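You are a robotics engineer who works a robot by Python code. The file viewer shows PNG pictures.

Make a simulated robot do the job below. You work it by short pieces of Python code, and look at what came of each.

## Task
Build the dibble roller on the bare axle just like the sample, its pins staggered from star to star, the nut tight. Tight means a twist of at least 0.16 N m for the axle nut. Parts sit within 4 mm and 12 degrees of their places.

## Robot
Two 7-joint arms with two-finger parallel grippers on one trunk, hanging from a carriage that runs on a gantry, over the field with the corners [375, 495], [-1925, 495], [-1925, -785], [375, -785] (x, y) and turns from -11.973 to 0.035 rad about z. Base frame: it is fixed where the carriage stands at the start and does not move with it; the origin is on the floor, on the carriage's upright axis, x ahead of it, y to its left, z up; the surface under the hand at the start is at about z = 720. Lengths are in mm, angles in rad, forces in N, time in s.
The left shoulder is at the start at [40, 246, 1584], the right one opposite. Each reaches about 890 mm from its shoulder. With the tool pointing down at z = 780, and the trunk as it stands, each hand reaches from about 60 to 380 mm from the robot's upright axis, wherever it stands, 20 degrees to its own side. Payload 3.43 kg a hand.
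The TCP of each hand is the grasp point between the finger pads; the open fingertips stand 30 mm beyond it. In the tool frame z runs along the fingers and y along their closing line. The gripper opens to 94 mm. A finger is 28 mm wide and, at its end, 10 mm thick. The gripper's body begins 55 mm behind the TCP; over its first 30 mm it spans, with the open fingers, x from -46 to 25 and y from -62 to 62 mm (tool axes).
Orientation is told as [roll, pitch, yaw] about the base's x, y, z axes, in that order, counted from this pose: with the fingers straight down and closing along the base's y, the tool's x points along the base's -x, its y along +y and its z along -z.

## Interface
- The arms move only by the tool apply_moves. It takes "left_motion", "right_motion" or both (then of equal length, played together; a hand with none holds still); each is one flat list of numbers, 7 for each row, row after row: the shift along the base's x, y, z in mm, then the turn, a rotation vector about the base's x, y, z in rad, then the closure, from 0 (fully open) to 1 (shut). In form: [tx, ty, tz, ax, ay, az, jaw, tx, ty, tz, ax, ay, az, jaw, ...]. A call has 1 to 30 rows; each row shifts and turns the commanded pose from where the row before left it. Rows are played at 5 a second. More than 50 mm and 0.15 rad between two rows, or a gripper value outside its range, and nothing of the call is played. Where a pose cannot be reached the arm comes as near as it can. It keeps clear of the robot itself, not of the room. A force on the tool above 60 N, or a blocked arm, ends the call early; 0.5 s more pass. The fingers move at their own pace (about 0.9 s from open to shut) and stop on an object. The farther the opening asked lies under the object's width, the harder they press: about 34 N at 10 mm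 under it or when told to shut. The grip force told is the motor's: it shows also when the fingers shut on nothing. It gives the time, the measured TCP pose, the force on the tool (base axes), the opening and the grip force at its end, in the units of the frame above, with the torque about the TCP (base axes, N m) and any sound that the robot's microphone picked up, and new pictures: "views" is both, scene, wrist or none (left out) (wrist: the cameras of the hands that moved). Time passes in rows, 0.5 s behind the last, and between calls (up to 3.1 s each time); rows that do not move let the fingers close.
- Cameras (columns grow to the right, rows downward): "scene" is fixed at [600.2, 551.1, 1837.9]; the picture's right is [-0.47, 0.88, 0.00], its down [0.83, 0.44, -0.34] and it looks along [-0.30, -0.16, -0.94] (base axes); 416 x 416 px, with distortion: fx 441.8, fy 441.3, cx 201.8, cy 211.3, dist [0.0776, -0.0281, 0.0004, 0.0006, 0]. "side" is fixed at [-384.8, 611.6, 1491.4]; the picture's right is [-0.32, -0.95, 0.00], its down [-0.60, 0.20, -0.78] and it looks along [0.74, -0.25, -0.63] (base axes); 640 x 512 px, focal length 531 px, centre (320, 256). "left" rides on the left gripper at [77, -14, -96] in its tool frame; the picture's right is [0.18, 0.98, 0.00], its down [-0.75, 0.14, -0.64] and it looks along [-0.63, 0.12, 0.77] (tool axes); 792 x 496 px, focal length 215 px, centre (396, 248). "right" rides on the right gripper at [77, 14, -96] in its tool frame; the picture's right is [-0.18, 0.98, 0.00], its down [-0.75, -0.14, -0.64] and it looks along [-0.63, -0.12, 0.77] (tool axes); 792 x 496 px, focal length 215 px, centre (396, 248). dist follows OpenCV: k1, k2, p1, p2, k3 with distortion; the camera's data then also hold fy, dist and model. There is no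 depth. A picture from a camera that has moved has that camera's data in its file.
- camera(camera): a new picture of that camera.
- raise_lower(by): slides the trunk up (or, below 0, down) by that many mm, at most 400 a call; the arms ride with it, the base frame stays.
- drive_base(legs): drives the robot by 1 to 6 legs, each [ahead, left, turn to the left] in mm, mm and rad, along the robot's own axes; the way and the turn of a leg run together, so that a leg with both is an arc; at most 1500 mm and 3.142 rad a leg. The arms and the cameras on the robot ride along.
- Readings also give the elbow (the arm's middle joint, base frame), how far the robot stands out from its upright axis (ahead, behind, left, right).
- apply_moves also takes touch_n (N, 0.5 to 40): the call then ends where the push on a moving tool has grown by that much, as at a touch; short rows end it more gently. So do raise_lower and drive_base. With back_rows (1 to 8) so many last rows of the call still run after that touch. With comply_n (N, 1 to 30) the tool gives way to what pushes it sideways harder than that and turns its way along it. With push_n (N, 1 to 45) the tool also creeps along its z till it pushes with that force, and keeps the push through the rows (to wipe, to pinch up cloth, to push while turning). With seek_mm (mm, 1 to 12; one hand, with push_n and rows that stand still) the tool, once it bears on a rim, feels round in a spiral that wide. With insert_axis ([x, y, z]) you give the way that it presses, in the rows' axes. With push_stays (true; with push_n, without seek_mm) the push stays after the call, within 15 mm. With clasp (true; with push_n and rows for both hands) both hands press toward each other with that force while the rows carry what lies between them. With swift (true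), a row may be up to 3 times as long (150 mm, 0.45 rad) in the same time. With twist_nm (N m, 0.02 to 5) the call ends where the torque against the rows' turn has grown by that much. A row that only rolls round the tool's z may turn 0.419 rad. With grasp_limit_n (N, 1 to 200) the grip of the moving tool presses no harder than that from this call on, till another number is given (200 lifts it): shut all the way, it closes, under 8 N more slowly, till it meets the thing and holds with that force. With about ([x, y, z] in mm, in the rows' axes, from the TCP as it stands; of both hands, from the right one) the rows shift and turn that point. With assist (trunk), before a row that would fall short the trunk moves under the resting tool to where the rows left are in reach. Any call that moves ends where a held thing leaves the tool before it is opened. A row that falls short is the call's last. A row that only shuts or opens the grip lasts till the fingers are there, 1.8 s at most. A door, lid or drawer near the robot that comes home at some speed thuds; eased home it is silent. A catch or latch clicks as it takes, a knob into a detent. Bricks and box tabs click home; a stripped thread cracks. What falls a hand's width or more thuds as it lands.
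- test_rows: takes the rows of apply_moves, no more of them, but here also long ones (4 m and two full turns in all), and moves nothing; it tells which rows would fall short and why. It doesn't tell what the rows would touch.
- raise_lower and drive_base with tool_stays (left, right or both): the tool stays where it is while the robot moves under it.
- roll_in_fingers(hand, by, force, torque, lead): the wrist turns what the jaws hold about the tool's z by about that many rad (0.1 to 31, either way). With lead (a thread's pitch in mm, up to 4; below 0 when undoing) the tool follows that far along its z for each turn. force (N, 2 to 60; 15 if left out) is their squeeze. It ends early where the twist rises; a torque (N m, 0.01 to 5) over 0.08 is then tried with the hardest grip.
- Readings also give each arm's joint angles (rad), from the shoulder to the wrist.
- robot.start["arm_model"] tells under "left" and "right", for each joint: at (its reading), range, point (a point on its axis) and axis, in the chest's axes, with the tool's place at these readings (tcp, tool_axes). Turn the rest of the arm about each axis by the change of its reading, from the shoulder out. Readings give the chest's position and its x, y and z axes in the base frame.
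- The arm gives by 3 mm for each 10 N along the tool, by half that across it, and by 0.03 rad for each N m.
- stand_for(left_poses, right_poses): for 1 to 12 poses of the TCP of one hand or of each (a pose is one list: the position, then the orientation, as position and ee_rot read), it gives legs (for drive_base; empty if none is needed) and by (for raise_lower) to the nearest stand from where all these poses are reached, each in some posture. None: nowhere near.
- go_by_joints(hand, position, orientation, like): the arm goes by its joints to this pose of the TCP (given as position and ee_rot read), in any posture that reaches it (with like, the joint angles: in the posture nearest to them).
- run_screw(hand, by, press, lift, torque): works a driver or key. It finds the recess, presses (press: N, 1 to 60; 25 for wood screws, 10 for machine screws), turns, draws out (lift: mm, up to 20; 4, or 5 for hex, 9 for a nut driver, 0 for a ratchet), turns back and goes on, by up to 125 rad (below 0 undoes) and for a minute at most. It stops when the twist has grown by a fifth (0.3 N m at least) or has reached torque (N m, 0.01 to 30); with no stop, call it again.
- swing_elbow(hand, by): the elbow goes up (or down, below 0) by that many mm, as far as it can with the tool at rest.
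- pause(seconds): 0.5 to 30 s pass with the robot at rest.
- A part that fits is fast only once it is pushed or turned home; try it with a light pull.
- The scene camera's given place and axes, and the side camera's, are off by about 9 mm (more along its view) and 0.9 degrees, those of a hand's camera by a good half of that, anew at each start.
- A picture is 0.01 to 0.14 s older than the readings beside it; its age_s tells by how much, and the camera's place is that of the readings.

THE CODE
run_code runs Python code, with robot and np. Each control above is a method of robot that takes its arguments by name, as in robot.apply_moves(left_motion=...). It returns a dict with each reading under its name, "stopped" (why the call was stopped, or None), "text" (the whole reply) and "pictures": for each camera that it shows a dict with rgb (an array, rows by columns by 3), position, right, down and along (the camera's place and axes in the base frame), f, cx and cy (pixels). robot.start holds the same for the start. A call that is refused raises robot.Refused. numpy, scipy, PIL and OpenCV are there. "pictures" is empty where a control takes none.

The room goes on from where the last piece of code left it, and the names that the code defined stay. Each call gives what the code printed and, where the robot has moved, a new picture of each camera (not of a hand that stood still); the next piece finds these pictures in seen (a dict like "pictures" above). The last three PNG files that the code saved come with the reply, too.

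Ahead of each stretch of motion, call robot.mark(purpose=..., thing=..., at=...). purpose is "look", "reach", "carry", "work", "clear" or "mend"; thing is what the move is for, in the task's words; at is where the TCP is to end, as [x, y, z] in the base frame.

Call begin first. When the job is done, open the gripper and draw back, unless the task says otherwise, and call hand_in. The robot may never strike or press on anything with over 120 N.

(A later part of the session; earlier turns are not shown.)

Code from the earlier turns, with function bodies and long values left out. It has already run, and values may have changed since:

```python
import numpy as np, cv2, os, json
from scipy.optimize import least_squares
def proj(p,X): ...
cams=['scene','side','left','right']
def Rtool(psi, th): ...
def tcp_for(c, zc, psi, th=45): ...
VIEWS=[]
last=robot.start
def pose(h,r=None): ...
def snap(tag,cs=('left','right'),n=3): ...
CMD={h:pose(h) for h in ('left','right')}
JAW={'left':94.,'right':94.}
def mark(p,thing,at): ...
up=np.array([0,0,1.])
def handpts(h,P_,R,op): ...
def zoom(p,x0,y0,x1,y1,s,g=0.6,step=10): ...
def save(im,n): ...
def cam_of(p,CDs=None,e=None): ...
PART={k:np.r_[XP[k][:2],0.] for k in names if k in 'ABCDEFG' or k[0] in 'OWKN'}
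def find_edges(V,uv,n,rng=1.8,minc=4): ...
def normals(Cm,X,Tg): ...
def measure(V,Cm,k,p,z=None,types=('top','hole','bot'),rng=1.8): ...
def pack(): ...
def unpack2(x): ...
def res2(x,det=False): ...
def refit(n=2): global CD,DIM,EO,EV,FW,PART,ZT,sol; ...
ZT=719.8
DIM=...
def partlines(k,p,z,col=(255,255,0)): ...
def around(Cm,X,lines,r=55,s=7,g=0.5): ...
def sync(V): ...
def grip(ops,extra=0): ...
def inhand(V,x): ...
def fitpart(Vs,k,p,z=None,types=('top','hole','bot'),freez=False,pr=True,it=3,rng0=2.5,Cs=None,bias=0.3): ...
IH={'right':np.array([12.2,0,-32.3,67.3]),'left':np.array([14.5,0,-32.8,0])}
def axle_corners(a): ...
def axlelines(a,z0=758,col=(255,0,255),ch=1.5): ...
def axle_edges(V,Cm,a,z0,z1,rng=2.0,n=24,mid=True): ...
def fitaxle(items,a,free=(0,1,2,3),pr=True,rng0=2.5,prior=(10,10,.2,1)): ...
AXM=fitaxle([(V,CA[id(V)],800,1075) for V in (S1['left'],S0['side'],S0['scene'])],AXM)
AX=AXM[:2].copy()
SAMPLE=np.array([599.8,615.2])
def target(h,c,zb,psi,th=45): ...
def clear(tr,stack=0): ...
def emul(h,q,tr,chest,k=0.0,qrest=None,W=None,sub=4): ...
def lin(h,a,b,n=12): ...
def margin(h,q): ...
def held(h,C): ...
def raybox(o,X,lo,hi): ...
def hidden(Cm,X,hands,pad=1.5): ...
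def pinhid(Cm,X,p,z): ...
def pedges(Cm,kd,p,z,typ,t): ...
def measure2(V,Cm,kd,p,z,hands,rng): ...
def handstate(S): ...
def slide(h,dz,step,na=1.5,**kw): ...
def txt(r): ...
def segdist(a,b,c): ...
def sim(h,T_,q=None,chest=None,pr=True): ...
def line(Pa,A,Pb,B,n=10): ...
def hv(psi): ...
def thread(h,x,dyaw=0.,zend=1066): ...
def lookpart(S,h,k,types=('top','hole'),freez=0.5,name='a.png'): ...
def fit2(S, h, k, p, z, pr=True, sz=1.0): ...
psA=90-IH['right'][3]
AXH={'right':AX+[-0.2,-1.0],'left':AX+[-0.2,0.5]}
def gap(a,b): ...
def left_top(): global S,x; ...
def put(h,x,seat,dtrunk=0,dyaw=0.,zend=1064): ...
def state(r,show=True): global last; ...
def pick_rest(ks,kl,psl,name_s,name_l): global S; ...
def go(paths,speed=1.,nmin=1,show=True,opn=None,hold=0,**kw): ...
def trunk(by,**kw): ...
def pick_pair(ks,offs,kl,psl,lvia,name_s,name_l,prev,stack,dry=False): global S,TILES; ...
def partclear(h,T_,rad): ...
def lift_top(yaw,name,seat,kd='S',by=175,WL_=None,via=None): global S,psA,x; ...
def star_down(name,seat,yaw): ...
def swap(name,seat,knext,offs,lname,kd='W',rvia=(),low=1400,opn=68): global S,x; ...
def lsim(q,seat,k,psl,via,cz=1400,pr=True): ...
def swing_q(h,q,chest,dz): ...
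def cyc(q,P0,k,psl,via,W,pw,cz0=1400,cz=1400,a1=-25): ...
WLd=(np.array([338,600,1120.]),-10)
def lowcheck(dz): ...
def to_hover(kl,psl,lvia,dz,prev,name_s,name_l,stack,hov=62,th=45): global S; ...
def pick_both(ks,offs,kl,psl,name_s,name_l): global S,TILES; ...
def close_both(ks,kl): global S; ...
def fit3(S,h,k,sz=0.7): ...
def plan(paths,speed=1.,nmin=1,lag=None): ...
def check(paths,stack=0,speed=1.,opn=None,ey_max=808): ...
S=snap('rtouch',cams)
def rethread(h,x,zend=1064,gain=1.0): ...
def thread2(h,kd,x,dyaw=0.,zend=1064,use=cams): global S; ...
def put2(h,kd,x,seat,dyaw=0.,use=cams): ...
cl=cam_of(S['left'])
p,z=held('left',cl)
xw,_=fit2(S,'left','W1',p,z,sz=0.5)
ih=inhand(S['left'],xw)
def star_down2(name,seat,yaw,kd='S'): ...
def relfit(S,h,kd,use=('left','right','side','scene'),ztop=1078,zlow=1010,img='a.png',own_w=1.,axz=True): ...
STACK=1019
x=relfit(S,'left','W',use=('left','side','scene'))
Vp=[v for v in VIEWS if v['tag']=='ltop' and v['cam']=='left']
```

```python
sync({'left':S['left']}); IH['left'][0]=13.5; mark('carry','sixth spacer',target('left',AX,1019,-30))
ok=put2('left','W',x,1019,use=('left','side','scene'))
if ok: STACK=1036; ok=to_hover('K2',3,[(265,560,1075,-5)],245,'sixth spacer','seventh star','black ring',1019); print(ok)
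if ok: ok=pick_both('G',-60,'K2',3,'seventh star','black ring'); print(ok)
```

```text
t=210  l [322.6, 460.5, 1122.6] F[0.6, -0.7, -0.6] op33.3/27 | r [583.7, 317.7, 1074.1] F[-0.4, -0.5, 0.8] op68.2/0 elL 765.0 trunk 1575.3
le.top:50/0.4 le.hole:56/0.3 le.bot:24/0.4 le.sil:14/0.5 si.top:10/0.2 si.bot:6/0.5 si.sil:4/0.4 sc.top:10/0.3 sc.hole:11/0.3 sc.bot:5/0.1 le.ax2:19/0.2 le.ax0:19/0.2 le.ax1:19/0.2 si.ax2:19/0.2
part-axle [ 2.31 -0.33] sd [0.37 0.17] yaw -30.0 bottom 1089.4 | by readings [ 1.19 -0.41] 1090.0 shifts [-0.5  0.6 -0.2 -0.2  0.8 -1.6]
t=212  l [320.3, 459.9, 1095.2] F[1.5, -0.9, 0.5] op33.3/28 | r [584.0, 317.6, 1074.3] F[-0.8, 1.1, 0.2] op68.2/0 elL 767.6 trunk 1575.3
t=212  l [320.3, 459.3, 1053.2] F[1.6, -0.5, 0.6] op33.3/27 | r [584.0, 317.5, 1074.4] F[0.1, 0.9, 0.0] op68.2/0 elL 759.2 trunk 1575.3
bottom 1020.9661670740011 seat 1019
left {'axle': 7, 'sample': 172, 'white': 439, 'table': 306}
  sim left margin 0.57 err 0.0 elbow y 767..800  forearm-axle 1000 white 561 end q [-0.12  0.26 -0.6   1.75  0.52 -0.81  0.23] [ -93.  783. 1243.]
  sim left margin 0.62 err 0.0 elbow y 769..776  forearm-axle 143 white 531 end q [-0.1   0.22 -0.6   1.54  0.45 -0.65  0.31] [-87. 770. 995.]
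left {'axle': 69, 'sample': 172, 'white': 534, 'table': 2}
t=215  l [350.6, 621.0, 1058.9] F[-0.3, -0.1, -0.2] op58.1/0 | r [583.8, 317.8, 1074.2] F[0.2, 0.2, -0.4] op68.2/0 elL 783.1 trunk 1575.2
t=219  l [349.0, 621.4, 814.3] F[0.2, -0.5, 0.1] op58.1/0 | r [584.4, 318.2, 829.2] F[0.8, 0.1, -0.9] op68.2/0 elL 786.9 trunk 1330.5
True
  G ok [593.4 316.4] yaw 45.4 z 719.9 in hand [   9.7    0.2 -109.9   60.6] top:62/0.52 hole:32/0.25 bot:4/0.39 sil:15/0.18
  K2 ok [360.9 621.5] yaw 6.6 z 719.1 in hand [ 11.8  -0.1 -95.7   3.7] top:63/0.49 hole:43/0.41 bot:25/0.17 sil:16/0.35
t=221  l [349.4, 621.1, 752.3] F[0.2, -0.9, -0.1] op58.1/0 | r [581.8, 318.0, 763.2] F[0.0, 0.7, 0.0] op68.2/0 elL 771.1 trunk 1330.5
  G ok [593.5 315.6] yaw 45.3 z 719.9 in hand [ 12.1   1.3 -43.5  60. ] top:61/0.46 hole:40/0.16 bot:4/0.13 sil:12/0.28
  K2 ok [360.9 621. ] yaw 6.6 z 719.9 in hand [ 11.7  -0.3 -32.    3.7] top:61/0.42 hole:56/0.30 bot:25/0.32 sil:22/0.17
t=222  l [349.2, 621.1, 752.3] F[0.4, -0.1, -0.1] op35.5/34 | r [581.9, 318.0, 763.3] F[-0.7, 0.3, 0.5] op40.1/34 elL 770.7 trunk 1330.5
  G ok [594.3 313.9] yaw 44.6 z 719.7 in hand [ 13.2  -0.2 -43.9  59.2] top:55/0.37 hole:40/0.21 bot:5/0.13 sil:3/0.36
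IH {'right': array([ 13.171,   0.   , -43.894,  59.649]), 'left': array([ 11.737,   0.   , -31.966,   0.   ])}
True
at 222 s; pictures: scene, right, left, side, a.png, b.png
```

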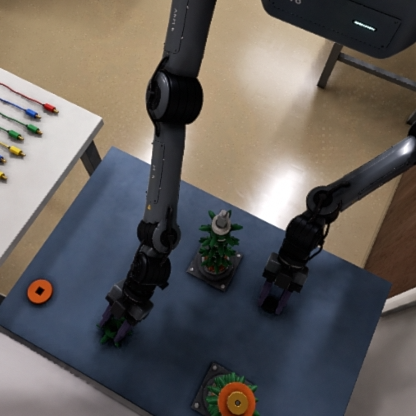

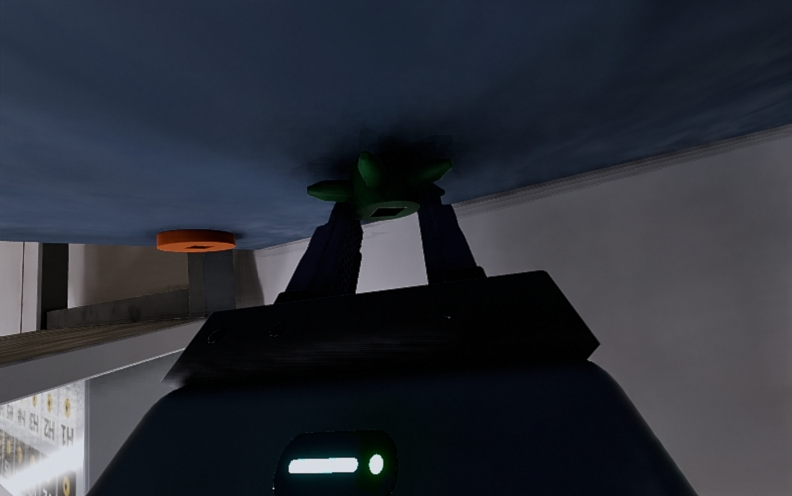

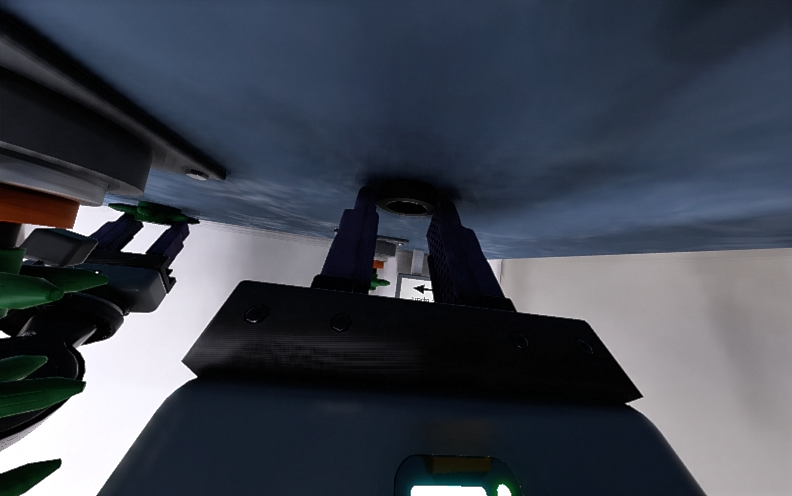

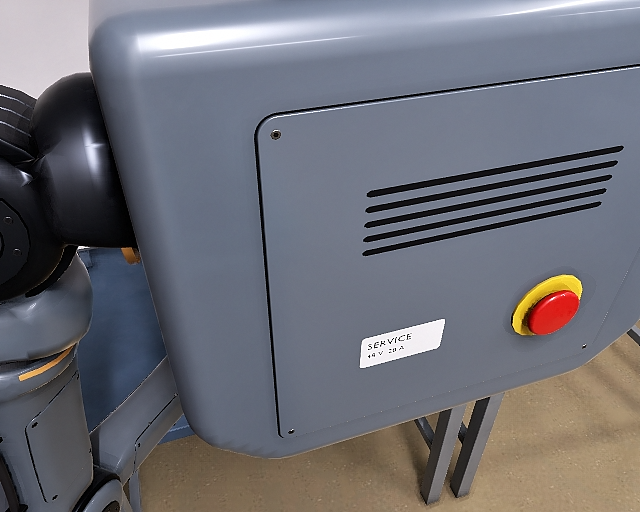

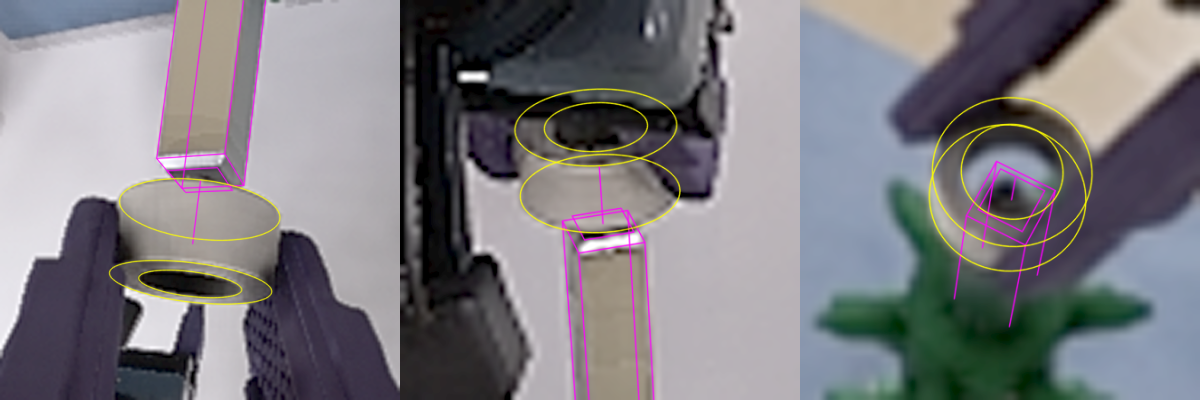

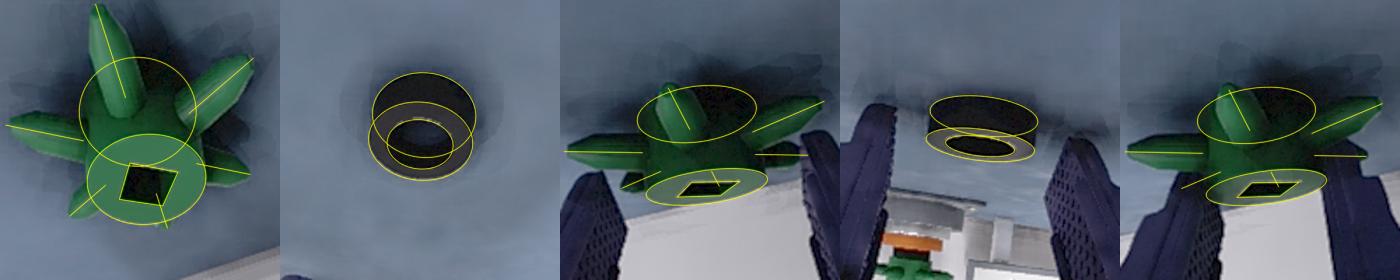

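```python
def minclear(h,T_,stack):
    m=1e3
    for P_,R,op in T_:
        X=handpts(h,P_,R,max(op,34))
        for c,r_,top in((AX,11,1084),(AX,4,1099),(AX,45,stack),(SAMPLE,46,1102)):
            d=np.linalg.norm(X[:,:2]-c,axis=1)-r_; m=min(m,np.min(np.hypot(np.maximum(d,0),np.maximum(X[:,2]-top,0))))
    return m
def lift_top2(yaw,name,seat,kd,by,rvia,lpath,psA_=None):
    global S,x,psA
    psA=psA_ if psA_ is not None else (yaw-IH['right'][3]+90)%180-90
    mark('carry',name,target('right',AX,seat,psA))
    if by:
        r=trunk(by)
        if r['stopped']: return False
    pR=target('right',AXH['right']+[0.6,0.6],1106,psA); c=JAW['right']
    pa={'right':[(np.array(v[:3],float),v[3],45,c) for v in rvia]+[(pR+[0,-25,28],psA,45,c),(pR,psA,45,c)]}
    if lpath: pa['left']=lpath
    tr=plan(pa)[2]; pc=partclear('right',tr['right'],45 if kd=='S' else 29); mc=min(minclear(h,tr[h],STACK) for h in tr); print('psA',psA,'part clear',pc,'hand clear',mc)
    if not check(pa,stack=STACK) or pc<6 or mc<15: return False
    r=go(pa,hold=1)
    if r['stopped']: return False
    S=snap('rtop',cams); x=relfit(S,'right',kd); return True
IH['right'][0]=12.6
print(lift_top2(90,'seventh star',1036,'S',245,[(440,270,1130,10),(335,330,1175,30)],[(WLd[0],WLd[1],45,25)]))
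```

```text
t=225  l [347.7, 620.7, 996.1] F[-0.5, 0.3, 0.2] op35.5/35 | r [581.7, 318.0, 1007.2] F[0.6, -0.4, 1.1] op40.1/34 elL 771.0 trunk 1574.6
psA 30.350705784470108 part clear 8.0 hand clear 23.395396254534727
right {'axle': 23, 'sample': 200, 'white': 296, 'table': 264}
left {'axle': 69, 'sample': 173, 'white': 568, 'table': 250}
hands 76
  sim right margin 0.42 err 0.0 elbow y 2..226  forearm-axle 1000 white 391 end q [ 0.27  0.53 -0.99  1.97 -0.12 -0.98  0.78] [  19.   71. 1285.]
  sim left margin 0.54 err 0.0 elbow y 772..814  forearm-axle 143 white 601 end q [-0.15  0.35 -0.54  1.97  0.23 -0.93  0.27] [-101.  814. 1251.]
t=228  l [337.6, 601.4, 1120.7] F[-0.1, -0.4, -1.2] op35.5/34 | r [323.1, 447.7, 1150.1] F[-0.1, -0.5, 0.0] op40.1/33 elL 813.4 trunk 1574.7
le.bot:25/0.2 le.sil:7/0.2 ri.top:56/0.6 ri.hole:40/0.2 ri.bot:16/0.5 ri.sil:10/0.5 si.top:7/0.5 si.bot:10/0.3 si.sil:6/0.1 sc.top:12/0.5 sc.hole:10/0.4 sc.bot:6/0.3 le.ax2:15/0.2 le.ax0:12/0.2 le.ax1:15/0.5 ri.ax3:14/0.2 ri.ax1:13/0.2 ri.ax2:15/0.4 si.ax2:15/0.2 si.ax0:15/0.2
part-axle [ 0.72 -0.28] sd [0.06 0.06] yaw 89.9 bottom 1105.7 | by readings [0.15 0.19] 1105.7 shifts [-0.5  0.4  0.8 -0.1 -0.1 -0.2  0.1 -0.2]
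True
at 228 s; pictures: scene, right, left, side, a.png
```

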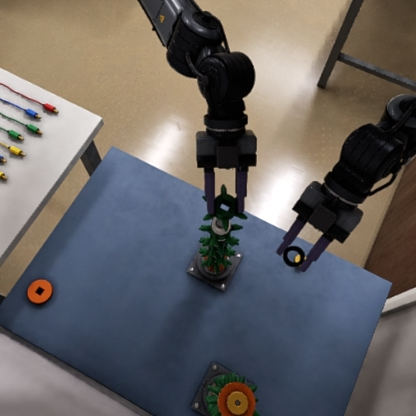

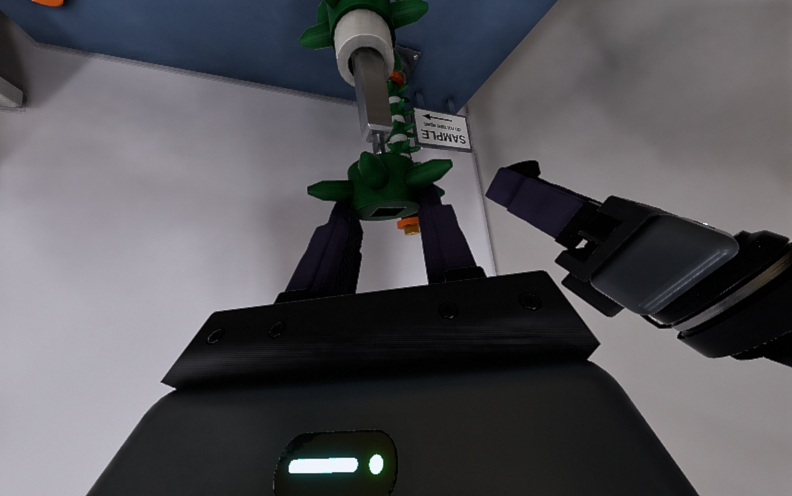

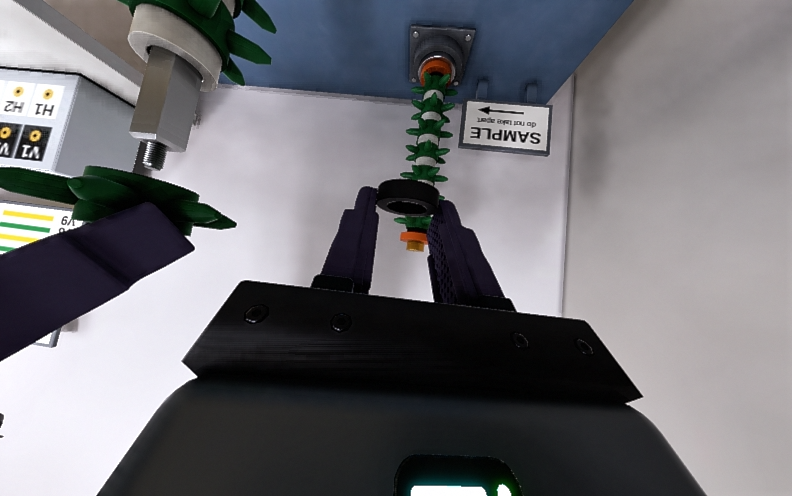

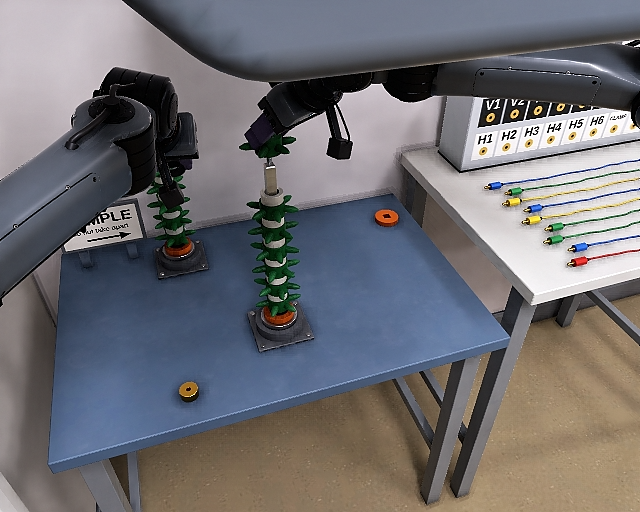

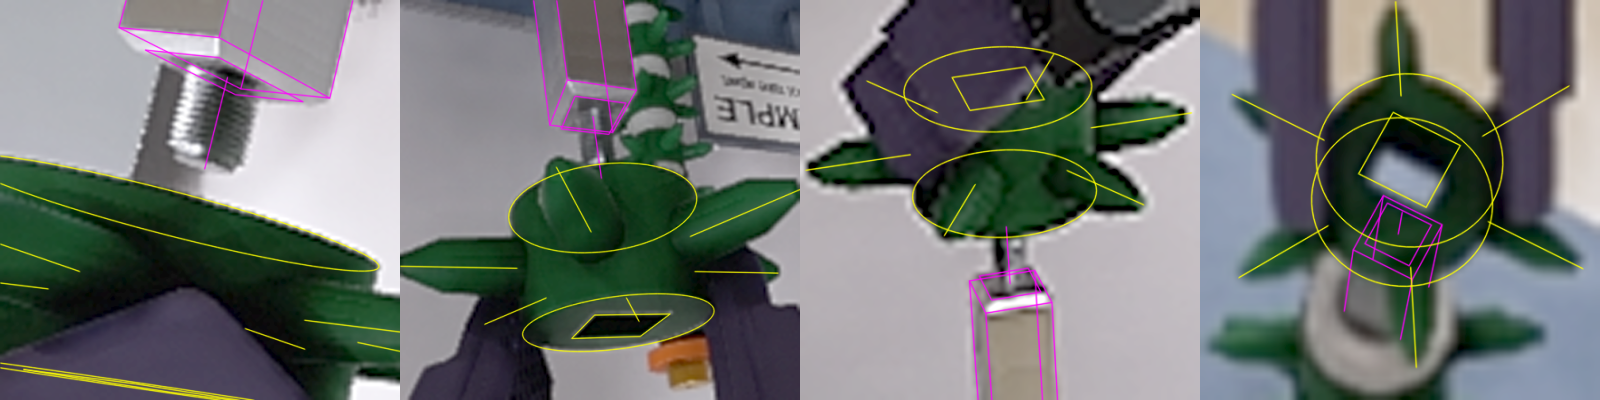

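```python
if star_down2('seventh star',1036,90):
    STACK=1062; LAG={'left':5}
    print(swap('seventh star',1036,'O1',-30,'black ring',kd='K',rvia=[(400,240,1130,5)],low=1295)); LAG={}
    print(lowcheck(280))
```

```text
t=229  l [337.7, 601.5, 1120.6] F[-0.4, 0.0, -0.7] op35.5/34 | r [323.6, 447.7, 1131.8] F[0.7, -0.4, -0.7] op40.1/34 elL 813.4 trunk 1574.7
sc.top:15/0.3 sc.hole:8/0.3 sc.bot:6/0.3 si.top:7/0.4 si.bot:10/0.4 si.sil:7/0.3 le.bot:23/0.2 le.sil:6/0.5 ri.top:56/0.6 ri.hole:40/0.2 ri.bot:17/0.4 ri.sil:10/0.3 si.ax2:11/0.2 si.ax0:8/0.3 le.ax2:10/0.1 le.ax0:9/0.2 le.ax1:11/0.3 ri.ax3:6/0.2 ri.ax1:8/0.5 ri.ax2:10/0.2
part-axle [ 0.26 -0.44] sd [0.07 0.06] yaw 89.6 bottom 1088.8 | by readings [0.11 0.03] 1088.3 shifts [ 0.  -0.3 -0.  -0.3 -0.7  0.9  0.6 -0.4]
t=231  l [337.7, 601.5, 1120.7] F[0.1, 0.0, -0.1] op35.5/35 | r [321.7, 449.1, 1107.8] F[0.6, -1.1, -0.9] op40.1/35 elL 813.4 trunk 1574.7
t=232  l [337.6, 601.5, 1120.7] F[-0.9, 0.5, 0.1] op35.5/34 | r [322.4, 448.2, 1080.9] F[0.6, 0.2, -0.5] op40.1/34 elL 813.4 trunk 1574.4
bottom 1037.0063732011326 seat 1036
right {'axle': 19, 'sample': 257, 'white': 235, 'table': 335}
left {'axle': 14, 'sample': 180, 'white': 485, 'table': 369}
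hands 81
  sim right margin 0.44 err 0.0 elbow y -4..110  forearm-axle 1000 white 372 end q [ 0.67  0.39 -0.72  0.92  0.04 -0.9   1.13] [ 137.  111. 1336.]
  sim left margin 0.50 err 0.0 elbow y 767..812  forearm-axle 1000 white 609 end q [-0.02  0.22 -0.71  1.92  0.07 -0.98  0.19] [ -65.  767. 1239.]
t=236  l [322.6, 461.6, 1137.3] F[-0.4, 0.0, -0.3] op35.5/34 | r [591.2, 110.4, 1097.6] F[-0.5, 0.3, -0.2] op83.1/0 elL 764.7 trunk 1574.9
le.top:57/0.4 le.hole:47/0.3 le.bot:25/0.4 le.sil:17/0.7 si.top:6/0.6 si.hole:5/0.3 si.bot:7/0.3 sc.top:13/0.3 sc.hole:11/0.5 sc.bot:2/0.7 le.ax2:6/0.2 le.ax0:6/0.2 le.ax1:5/0.5 si.ax2:6/0.1
part-axle [0.47 0.74] sd [0.26 0.12] yaw -30.3 bottom 1106.3 | by readings [-0.4   0.68] 1106.0 shifts [-0.3 -0.8 -0.2 -0.3 -0.  -0.3]
True
right {'axle': 233, 'sample': 351, 'white': 25, 'table': 2}
  sim right margin 0.52 err 0.0 elbow y 129..157  forearm-axle 228 white 105 end q [ 0.73  0.25 -0.76  0.55  0.1  -0.65  1.11] [ 159.  158. 1061.]
True
at 236 s; pictures: scene, right, left, side, a.png
```

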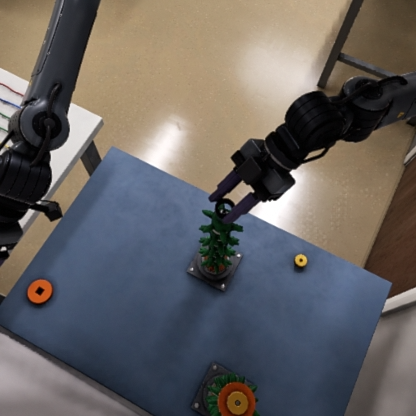

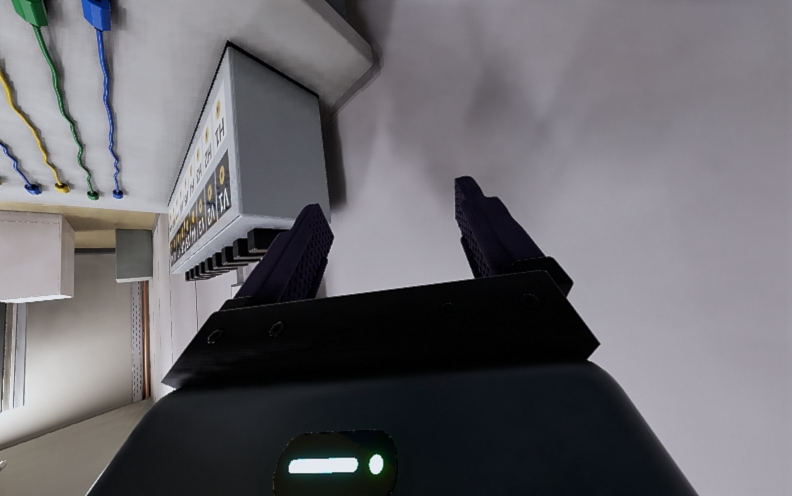

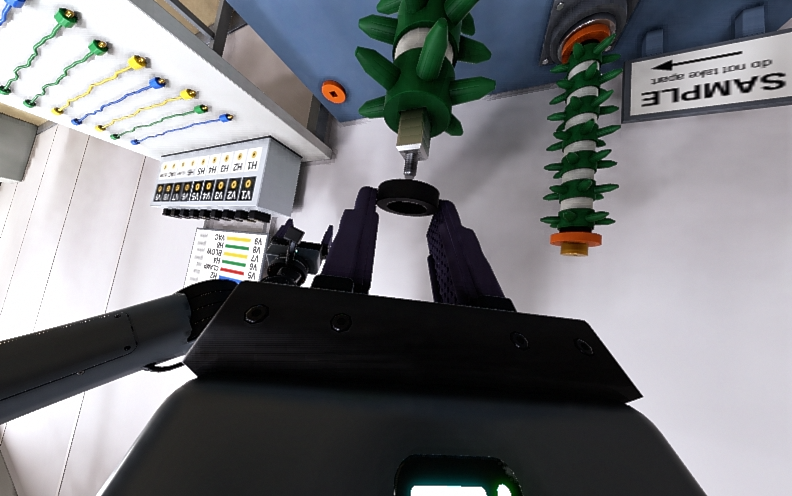

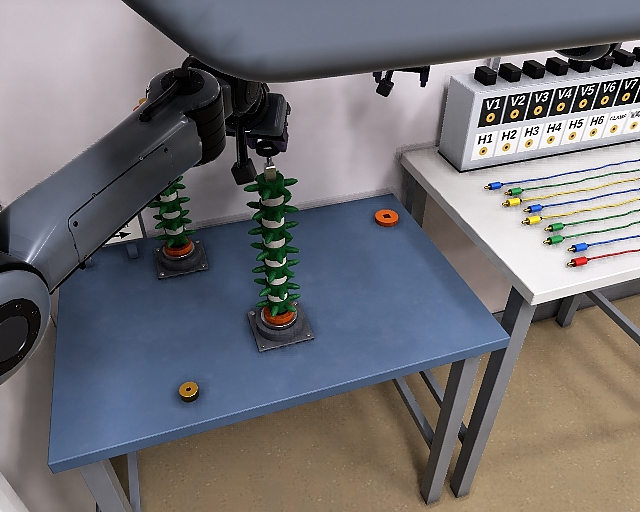

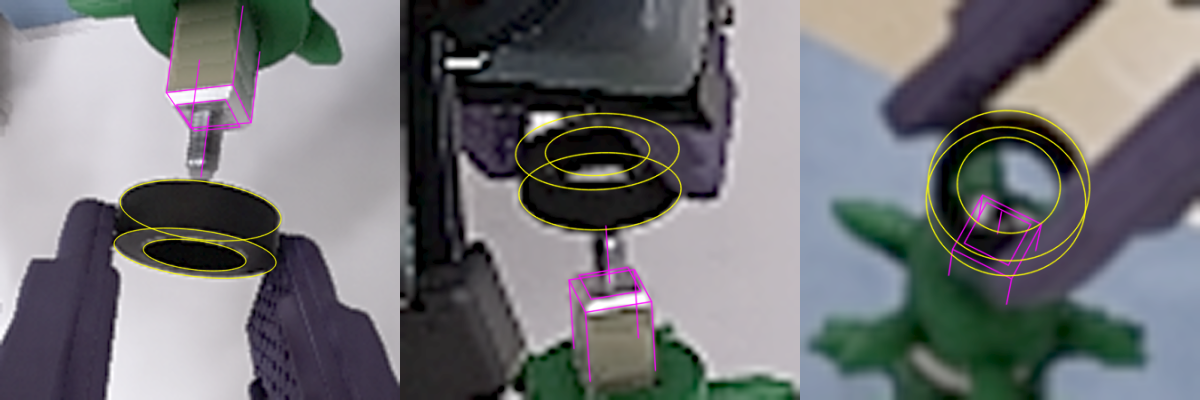

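```python
sync({'left':S['left']}); mark('carry','black ring',target('left',AX,1062,-30))
xx=x.copy(); xx[0]-=0.3
ok=thread('left',xx,zend=1063.2); print(ok,'bottom',pose('left')[0][2]+IH['left'][2])
P0=CMD['left'][0]; N=PART['N'][:2]; ch=np.array(last['chest position'])
def line2(a,b,n=10):
    return [(np.array(a[0])+(np.array(b[0])-a[0])*t,Rtool(a[1]+(b[1]-a[1])*t,a[2]+(b[2]-a[2])*t),50) for t in np.linspace(0,1,n)]
for psn in(-12,10):
  for hz in (1095,):
    pa={'left':[(P0-hv(-30)*90+up*25,-25,45,58),(np.r_[N,hz]+[0,-40,10],psn,20,56),(np.r_[N,hz],psn,0,56)]}
    tr=plan(pa)[2]; clear(tr,1062); q,_,_=sim('left',[CMD['left']]+tr['left'])
    q,_,_=sim('left',line2((np.r_[N,hz-280],psn,0),(np.r_[N,752],psn,0),4),q,ch-up*280)
    for cz in(1575,1620):
        c2=np.r_[ch[:2],cz]; W=np.array([300,610,1130.])
        q2,_,_=sim('left',line2((np.r_[N,752+cz-1295],psn,0),(W,-20,0))+line2((W,-20,0),(np.r_[AX,1140],-30,0))+line2((np.r_[AX,1140],-30,0),(np.r_[AX,1115],-30,0),3),q,c2)
```

```text
t=238  l [323.3, 460.9, 1095.7] F[-0.5, 0.8, 0.4] op35.5/34 | r [591.2, 110.8, 1097.5] F[0.5, 0.3, -0.4] op83.1/0 elL 768.9 trunk 1575.3
True bottom 1063.733552102493
left {'axle': 5, 'sample': 236, 'white': 467, 'table': 345}
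  sim left margin 0.22 err 0.0 elbow y 731..826  forearm-axle 1000 white 586 end q [-0.22  0.08 -0.24  2.02  0.08 -1.79 -0.04] [-125.  731. 1239.]
  sim left margin 0.28 err 0.0 elbow y 726..729  forearm-axle 166 white 571 end q [-0.24  0.06 -0.23  1.86  0.08 -1.61 -0.05] [-129.  727.  959.]
  sim left margin 0.12 err 0.0 elbow y 644..725  forearm-axle 1000 white 580 end q [ 0.25 -0.15 -0.55  1.5   0.01 -1.78  0.03] [  28.  646. 1259.]
  sim left margin 0.24 err 0.0 elbow y 647..725  forearm-axle 1000 white 580 end q [ 0.24 -0.15 -0.55  1.38  0.02 -1.66  0.02] [  26.  647. 1303.]
left {'axle': 5, 'sample': 236, 'white': 467, 'table': 345}
  sim left margin 0.08 err 0.0 elbow y 774..834  forearm-axle 1000 white 587 end q [ 0.08  0.42 -0.81  1.93  1.27 -1.93 -0.24] [ -33.  829. 1259.]
  sim left margin 0.11 err 0.0 elbow y 752..809  forearm-axle 166 white 571 end q [-0.04  0.17 -0.59  1.72  1.36 -1.69 -0.58] [-67. 752. 958.]
  sim left margin 0.01 err 0.0 elbow y 654..786  forearm-axle 1000 white 580 end q [ 0.39 -0.1  -0.84  1.39  0.97 -1.83 -0.66] [  66.  655. 1273.]
  sim left margin 0.14 err 0.0 elbow y 628..761  forearm-axle 1000 white 580 end q [ 0.32 -0.19 -0.72  1.26  0.97 -1.66 -0.75] [  46.  628. 1315.]
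at 238 s; pictures: scene, left, side
```

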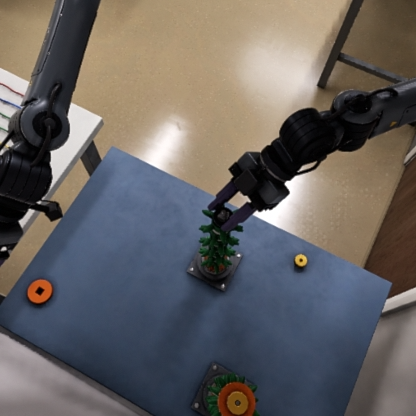

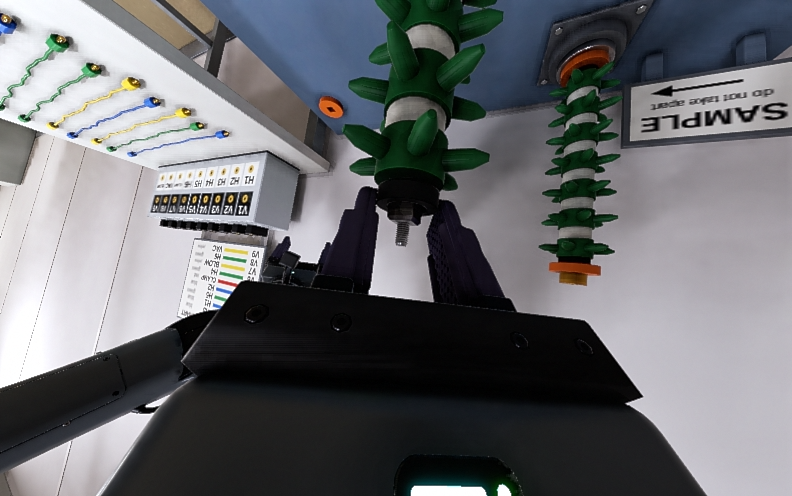

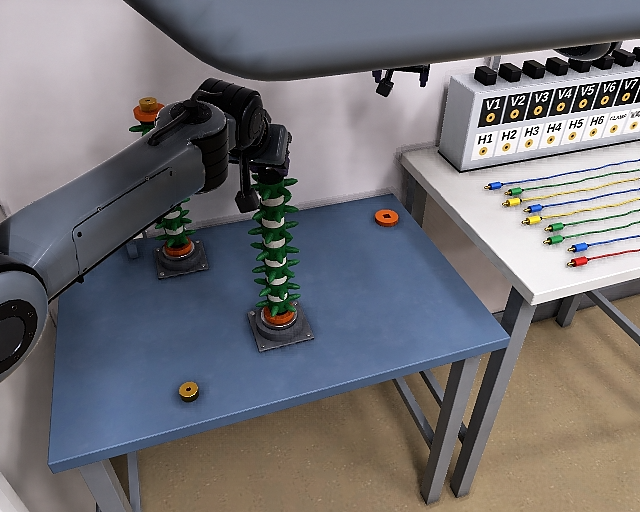

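```python
psn=-12
pa={'left':[(P0-hv(-30)*90+up*25,-25,45,58),(np.r_[N,1095]+[0,-40,10],psn,20,56),(np.r_[N,1095],psn,0,56)]}
STACK=1072
if check(pa,stack=1062,opn={'left':58}):
    mark('clear','black ring',pa['left'][-1][0]); r=go(pa,speed=0.8,opn={'left':58}); print(r['left_joint angles'],r['left_elbow'])
    if not r['stopped'] and r['left_elbow'][1]<790:
        mark('reach','second orange disc (right hand) and axle nut (left hand)',np.r_[N,752]); r=trunk(-280)
        S=snap('hov',('left','right')); TILES=[]
        xs,ok1=fit3(S,'right','O1'); xn,ok2=fit3(S,'left','N')
        save(zoom(S['left'],300,60,520,260,4,0.7),'a.png')
```

```text
left {'axle': 5, 'sample': 226, 'white': 458, 'table': 345}
  sim left margin 0.22 err 0.0 elbow y 731..826  forearm-axle 1000 white 586 end q [-0.22  0.08 -0.24  2.02  0.08 -1.79 -0.04] [-125.  731. 1239.]
t=242  l [224.2, 645.6, 1096.8] F[0.3, 0.7, -1.5] op56.6/0 | r [591.4, 110.0, 1097.3] F[0.2, 0.4, 0.3] op83.1/0 elL 679.2 trunk 1575.0
[-0.234, -0.099, -0.03, 2.012, -0.464, -1.805, 0.25] [-127.3, 679.2, 1241.3]
t=246  l [225.1, 646.0, 816.2] F[0.2, 0.5, -0.6] op56.6/0 | r [591.4, 110.2, 818.0] F[0.4, 1.0, 0.7] op83.1/0 elL 679.7 trunk 1294.6
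  O1 ok [601.4 104.3] yaw -2.3 z 719.5 in hand [ 11.8  -0.1 -98.5  29.9] top:63/0.18 hole:32/0.10 bot:25/0.26 sil:18/0.18
  N DOUBT [225.8 645.7] yaw 3.3 z 717.9 in hand [  0.7  -0.9 -98.6  15.3] top:26/0.22 bot:18/0.25
at 246 s; pictures: scene, right, left, side, b.png, a.png
```

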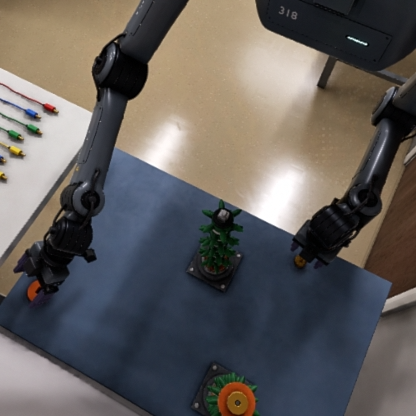

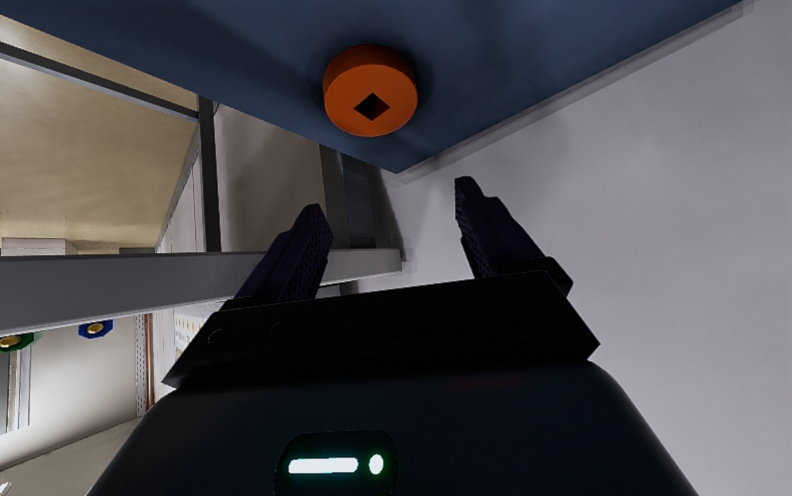

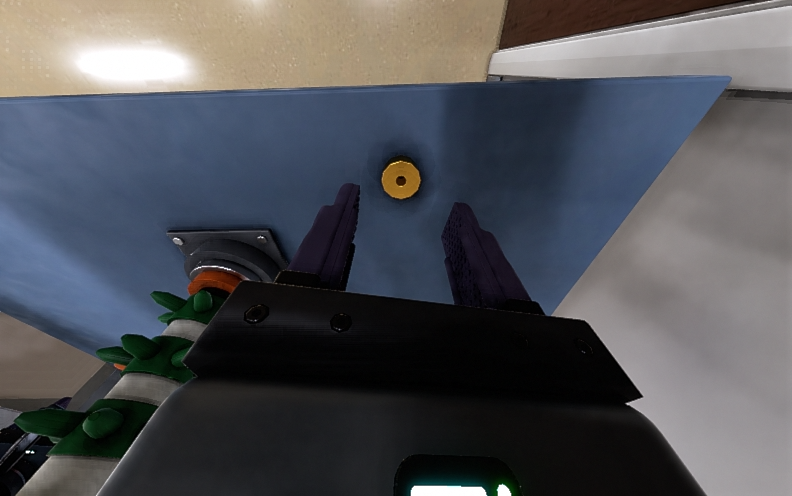

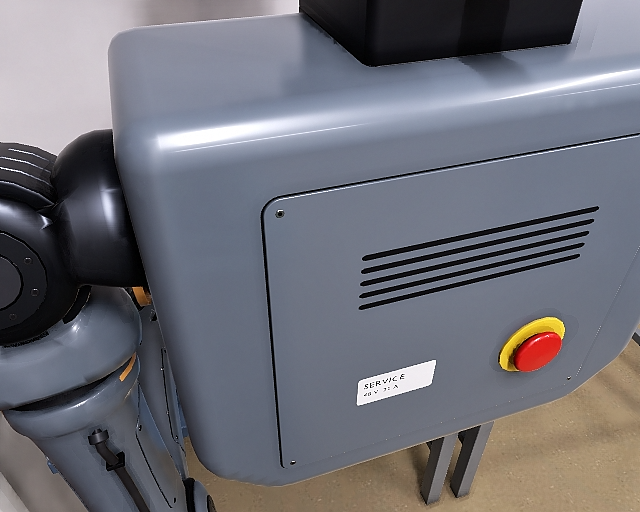

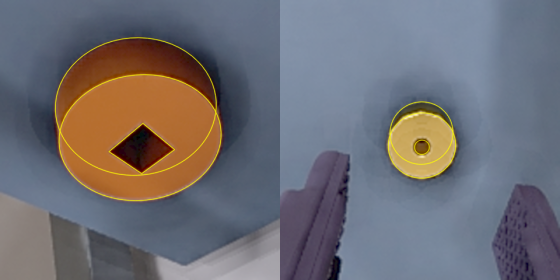

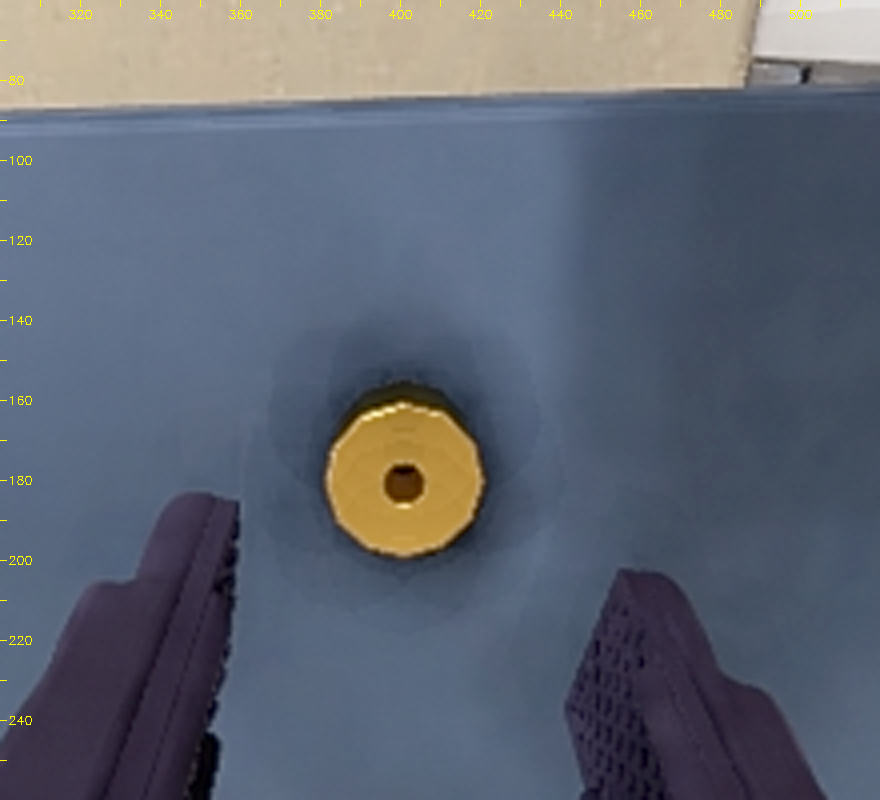

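```python
def fitnut(items,x0,freedim=False,hands=None,sz=0.7,pr=True):
    # x: cx,cy,yaw,z underside,height,vertex radius
    x=np.array(x0,float); x00=x.copy()
    def pts(y,typ,t):
        if typ=='hole': return np.c_[y[0]+4.1*np.cos(t),y[1]+4.1*np.sin(t),0*t+y[3]+y[4]],np.c_[-np.sin(t),np.cos(t),0*t]
        k=np.floor(t/(np.pi/6)); u=t/(np.pi/6)-k; a=y[2]+k*np.pi/6; b=a+np.pi/6
        A=np.c_[np.cos(a),np.sin(a)]*y[5]; B=np.c_[np.cos(b),np.sin(b)]*y[5]
        return np.c_[y[:2]+A+(B-A)*u[:,None],0*t+y[3]+(y[4] if typ=='top' else 0)],np.c_[(B-A)/np.linalg.norm(B-A,axis=1)[:,None],0*t]
    for it in range(4):
        M=[]
        for V,Cm in items:
            d=Cm['position'][:2]-x[:2]
            for typ in('top','hole','bot'):
                t=(np.arange(48)+.5)*np.pi/24 if typ!='hole' else np.arange(16)*np.pi/8
                if typ=='bot': t=t[np.cos(t+x[2]-np.arctan2(d[1],d[0]))>0.5]
                X,Tg=pts(x,typ,t); uv,nn=normals(Cm,X,Tg); m,ok,b=find_edges(V,uv,nn,(3,2,1.5,1.3)[it],minc=2.5)
                if hands: ok&=~hidden(Cm,X,hands)
                if ok.sum()>2: M.append((Cm,typ,t[ok],m[ok],nn[ok]))
        def f(y,raw=False):
            r=[((proj(Cm,pts(y,typ,t)[0])-m)*nn).sum(1) for Cm,typ,t,m,nn in M]
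            if raw: return r
            r=[e-e.mean()*(0.9 if m[1]=='hole' else 0.3) for e,m in zip(r,M)]
            return np.r_[np.concatenate(r)/0.3,(y-x00)/[3,3,.2,sz,2 if freedim else .01,1 if freedim else .01]]
        x=least_squares(f,x,loss='soft_l1',x_scale='jac').x
    if pr: print('nut',x.round(2),' '.join('%s:%d/%.2f/%.2f'%(m[1],len(e),e.mean(),e.std()) for m,e in zip(M,f(x,True))))
    return x
Vn=[v for v in VIEWS if v['tag']=='hov' and v['cam']=='left' and abs(v['P'][1]-585)<5][-1]
xa=fitnut([(Vn,cam_of(Vn))],[225,646,0,719,15,16.3],freedim=True,sz=0.3)
xn=fitnut([(S['left'],cam_of(S['left']))],[225.5,645.7,xa[2],ZT,xa[4],xa[5]],sz=0.4)
NUT=xn.copy(); sync(S); PART['O1']=xs[:3].copy()
psO=np.degrees(xs[2])-30; pO=tcp_for(xs,(ZT+xs[3])/2+1.5,psO); pN=np.r_[xn[:2],ZT+33]
pa={'left':[(pN,psn,0,52)],'right':[(pO,psO,45,84)]}
if check(pa,stack=1062):
    mark('reach','second orange disc (right hand) and axle nut (left hand)',pN)
    r=go(pa,speed=0.4,hold=1); print(r['left_joint angles'])
    S=snap('down',('left','right')); TILES=[]; xs,ok1=fit3(S,'right','O1')
    xn=fitnut([(S['left'],cam_of(S['left']))],NUT,hands=handstate(S),sz=0.4); print('nut in hand',inhand(S['left'],xn))
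```

```text
nut [226.23 646.54  -0.02 719.08  15.58  16.35] top:48/-0.16/0.30 hole:16/-0.29/0.41 bot:16/-0.13/0.36
nut [225.26 645.62   0.   719.12  15.58  16.34] top:48/-0.01/0.13 hole:16/-0.18/0.11 bot:16/0.32/0.19
left {'axle': 120, 'sample': 282, 'white': 560, 'table': 3}
right {'axle': 206, 'sample': 351, 'white': 18, 'table': 1}
hands 416
  sim left margin 0.23 err 0.0 elbow y 683..710  forearm-axle 165 white 570 end q [-0.23  0.   -0.09  1.84 -0.44 -1.62  0.32] [-127.  710.  958.]
  sim right margin 0.49 err 0.0 elbow y 115..159  forearm-axle 226 white 106 end q [ 0.74  0.25 -0.79  0.53  0.09 -0.65  1.15] [ 162.  160. 1063.]
t=248  l [224.0, 645.9, 752.3] F[0.1, -0.8, -0.4] op52.6/0 | r [590.9, 109.3, 752.6] F[-0.1, 0.2, -0.5] op83.1/0 elL 710.7 trunk 1294.6
[-0.229, 0.003, -0.094, 1.843, -0.429, -1.621, 0.314]
  O1 ok [600.9 105.1] yaw -2.0 z 720.1 in hand [ 11.    0.8 -32.6  30.1] top:64/0.27 hole:40/0.14 bot:21/0.55 sil:19/0.36
nut [224.91 646.5   -0.   719.28  15.58  16.35] top:48/-0.10/0.12 hole:16/-0.32/0.19 bot:16/0.20/0.18
nut in hand [  0.311   0.234 -33.668  11.938]
at 249 s; pictures: scene, right, left, side, b.png
```

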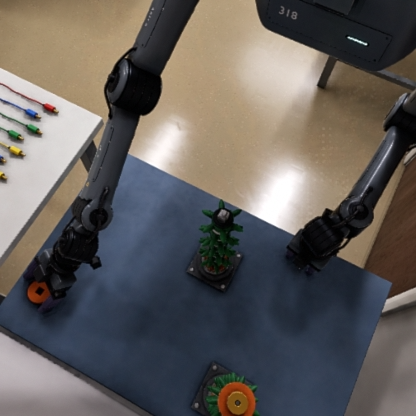

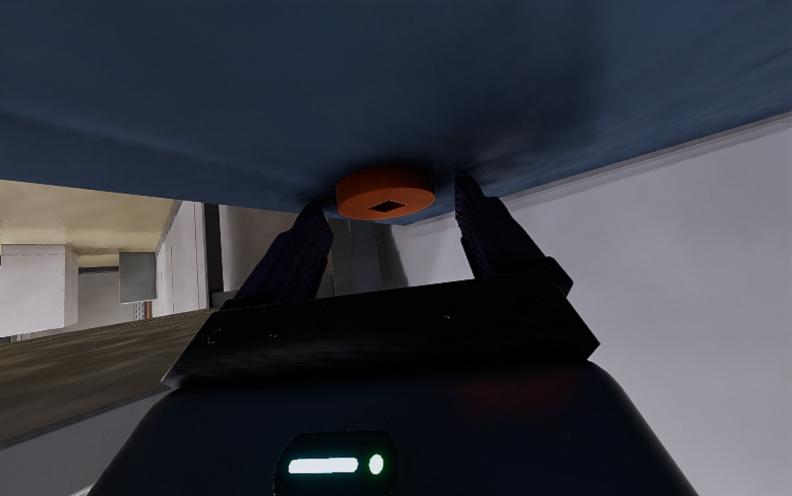

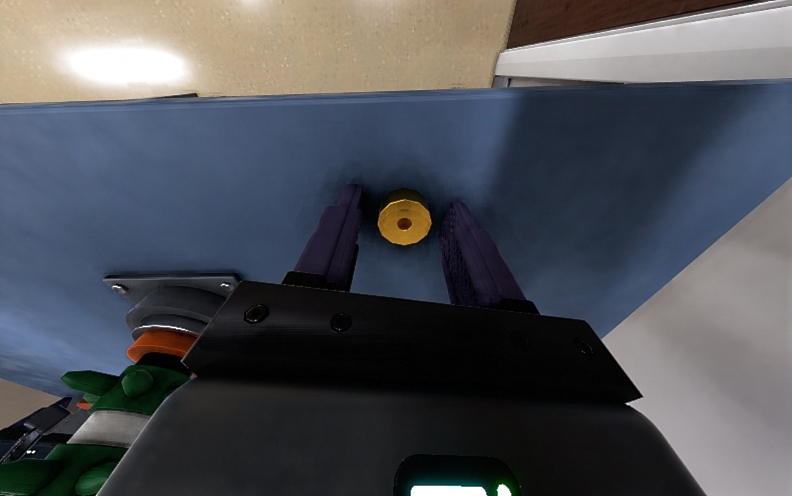

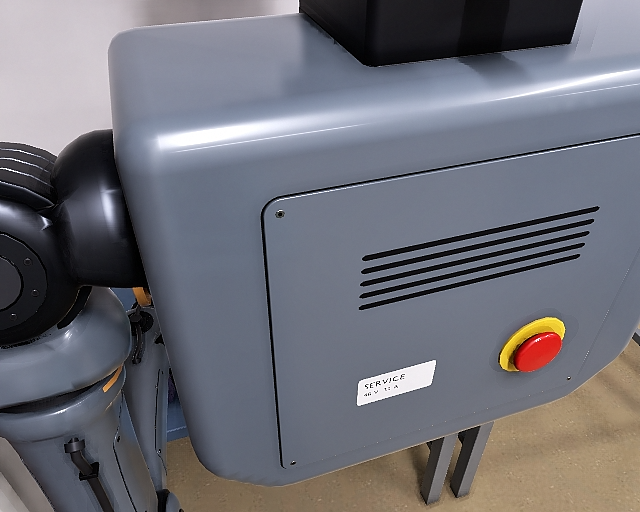

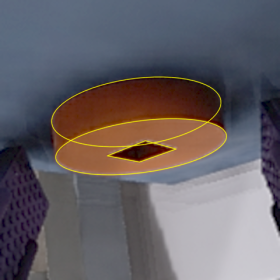

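```python
r=grip({'left':20,'right':46})
S=snap('shut',('left','right')); TILES=[]; xs3,ok1=fit3(S,'right','O1'); sync(S)
xn=fitnut([(S['left'],cam_of(S['left']))],np.r_[xn[:2],xn[2]+0.05,xn[3:]],hands=handstate(S),sz=0.4); IHN=inhand(S['left'],xn); print('nut in hand',IHN)
IH['right']=inhand(S['right'],xs3); IH['right'][1]=0; print(IH['right'])
WN=np.array([305,612,1125.])
if abs(r['right_opening']-56.3)<1.5 and 28<r['left_opening']<33:
    print(lift_top2(90,'second orange disc (right hand), with the axle nut (left hand)',1072,'O',322,[(450,200,1140,10),(335,330,1175,55)],[(WN,-20,0,20)]))
```

```text
t=250  l [224.0, 645.9, 752.3] F[-0.7, -1.1, 0.7] op30.5/34 | r [590.9, 109.3, 752.7] F[0.0, 1.1, 0.2] op56.1/33 elL 710.7 trunk 1294.6
  O1 ok [600.7 104.4] yaw -1.4 z 720.0 in hand [ 11.2   0.1 -32.8  30.7] top:60/0.52 hole:40/0.14 bot:20/0.61 sil:23/0.24
nut [224.9  646.41  -0.01 719.29  15.58  16.35] top:43/-0.10/0.35 hole:16/-0.32/0.18 bot:16/0.20/0.25
nut in hand [  0.323   0.144 -33.707  11.178]
[ 11.172   0.    -32.774  30.734]
t=254  l [224.8, 644.7, 1073.2] F[-0.1, -0.3, -0.4] op30.5/34 | r [591.7, 109.7, 1074.4] F[-0.9, 0.3, -0.1] op56.1/33 elL 709.7 trunk 1615.6
psA 59.26639691323055 part clear 8.0 hand clear 20.383518592837113
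right {'axle': 20, 'sample': 233, 'white': 219, 'table': 327}
left {'axle': 86, 'sample': 219, 'white': 609, 'table': 326}
hands 84
  sim right margin 0.62 err 0.0 elbow y -22..143  forearm-axle 1000 white 351 end q [ 0.41  0.59 -0.99  1.73 -0.57 -0.46  0.73] [  54.   53. 1352.]
  sim left margin 0.24 err 0.0 elbow y 679..709  forearm-axle 1000 white 695 end q [ 0.01 -0.09 -0.1   1.72 -0.47 -1.77  0.21] [ -43.  680. 1279.]
t=258  l [305.0, 611.5, 1123.7] F[0.4, 0.5, -0.8] op30.5/34 | r [327.6, 444.7, 1138.2] F[0.2, 1.4, -0.1] op56.3/33 elL 675.2 trunk 1617.2
le.top:4/0.1 le.bot:3/0.2 ri.top:58/0.5 ri.hole:40/0.2 ri.bot:22/0.4 ri.sil:26/0.5 si.top:20/0.3 si.bot:13/0.1 si.sil:5/0.3 sc.top:19/0.3 sc.hole:11/0.3 sc.bot:11/0.2
part-axle [ 0.76 -1.17] sd [0.36 0.25] yaw 89.7 bottom 1105.5 | by readings [ 0.25 -0.22] 1105.5 shifts [-0.6  1.7  1.5 -0.1 -0.1 -0.2 -0.6 -0.4]
True
at 258 s; pictures: scene, right, left, side, b.png, a.png
```

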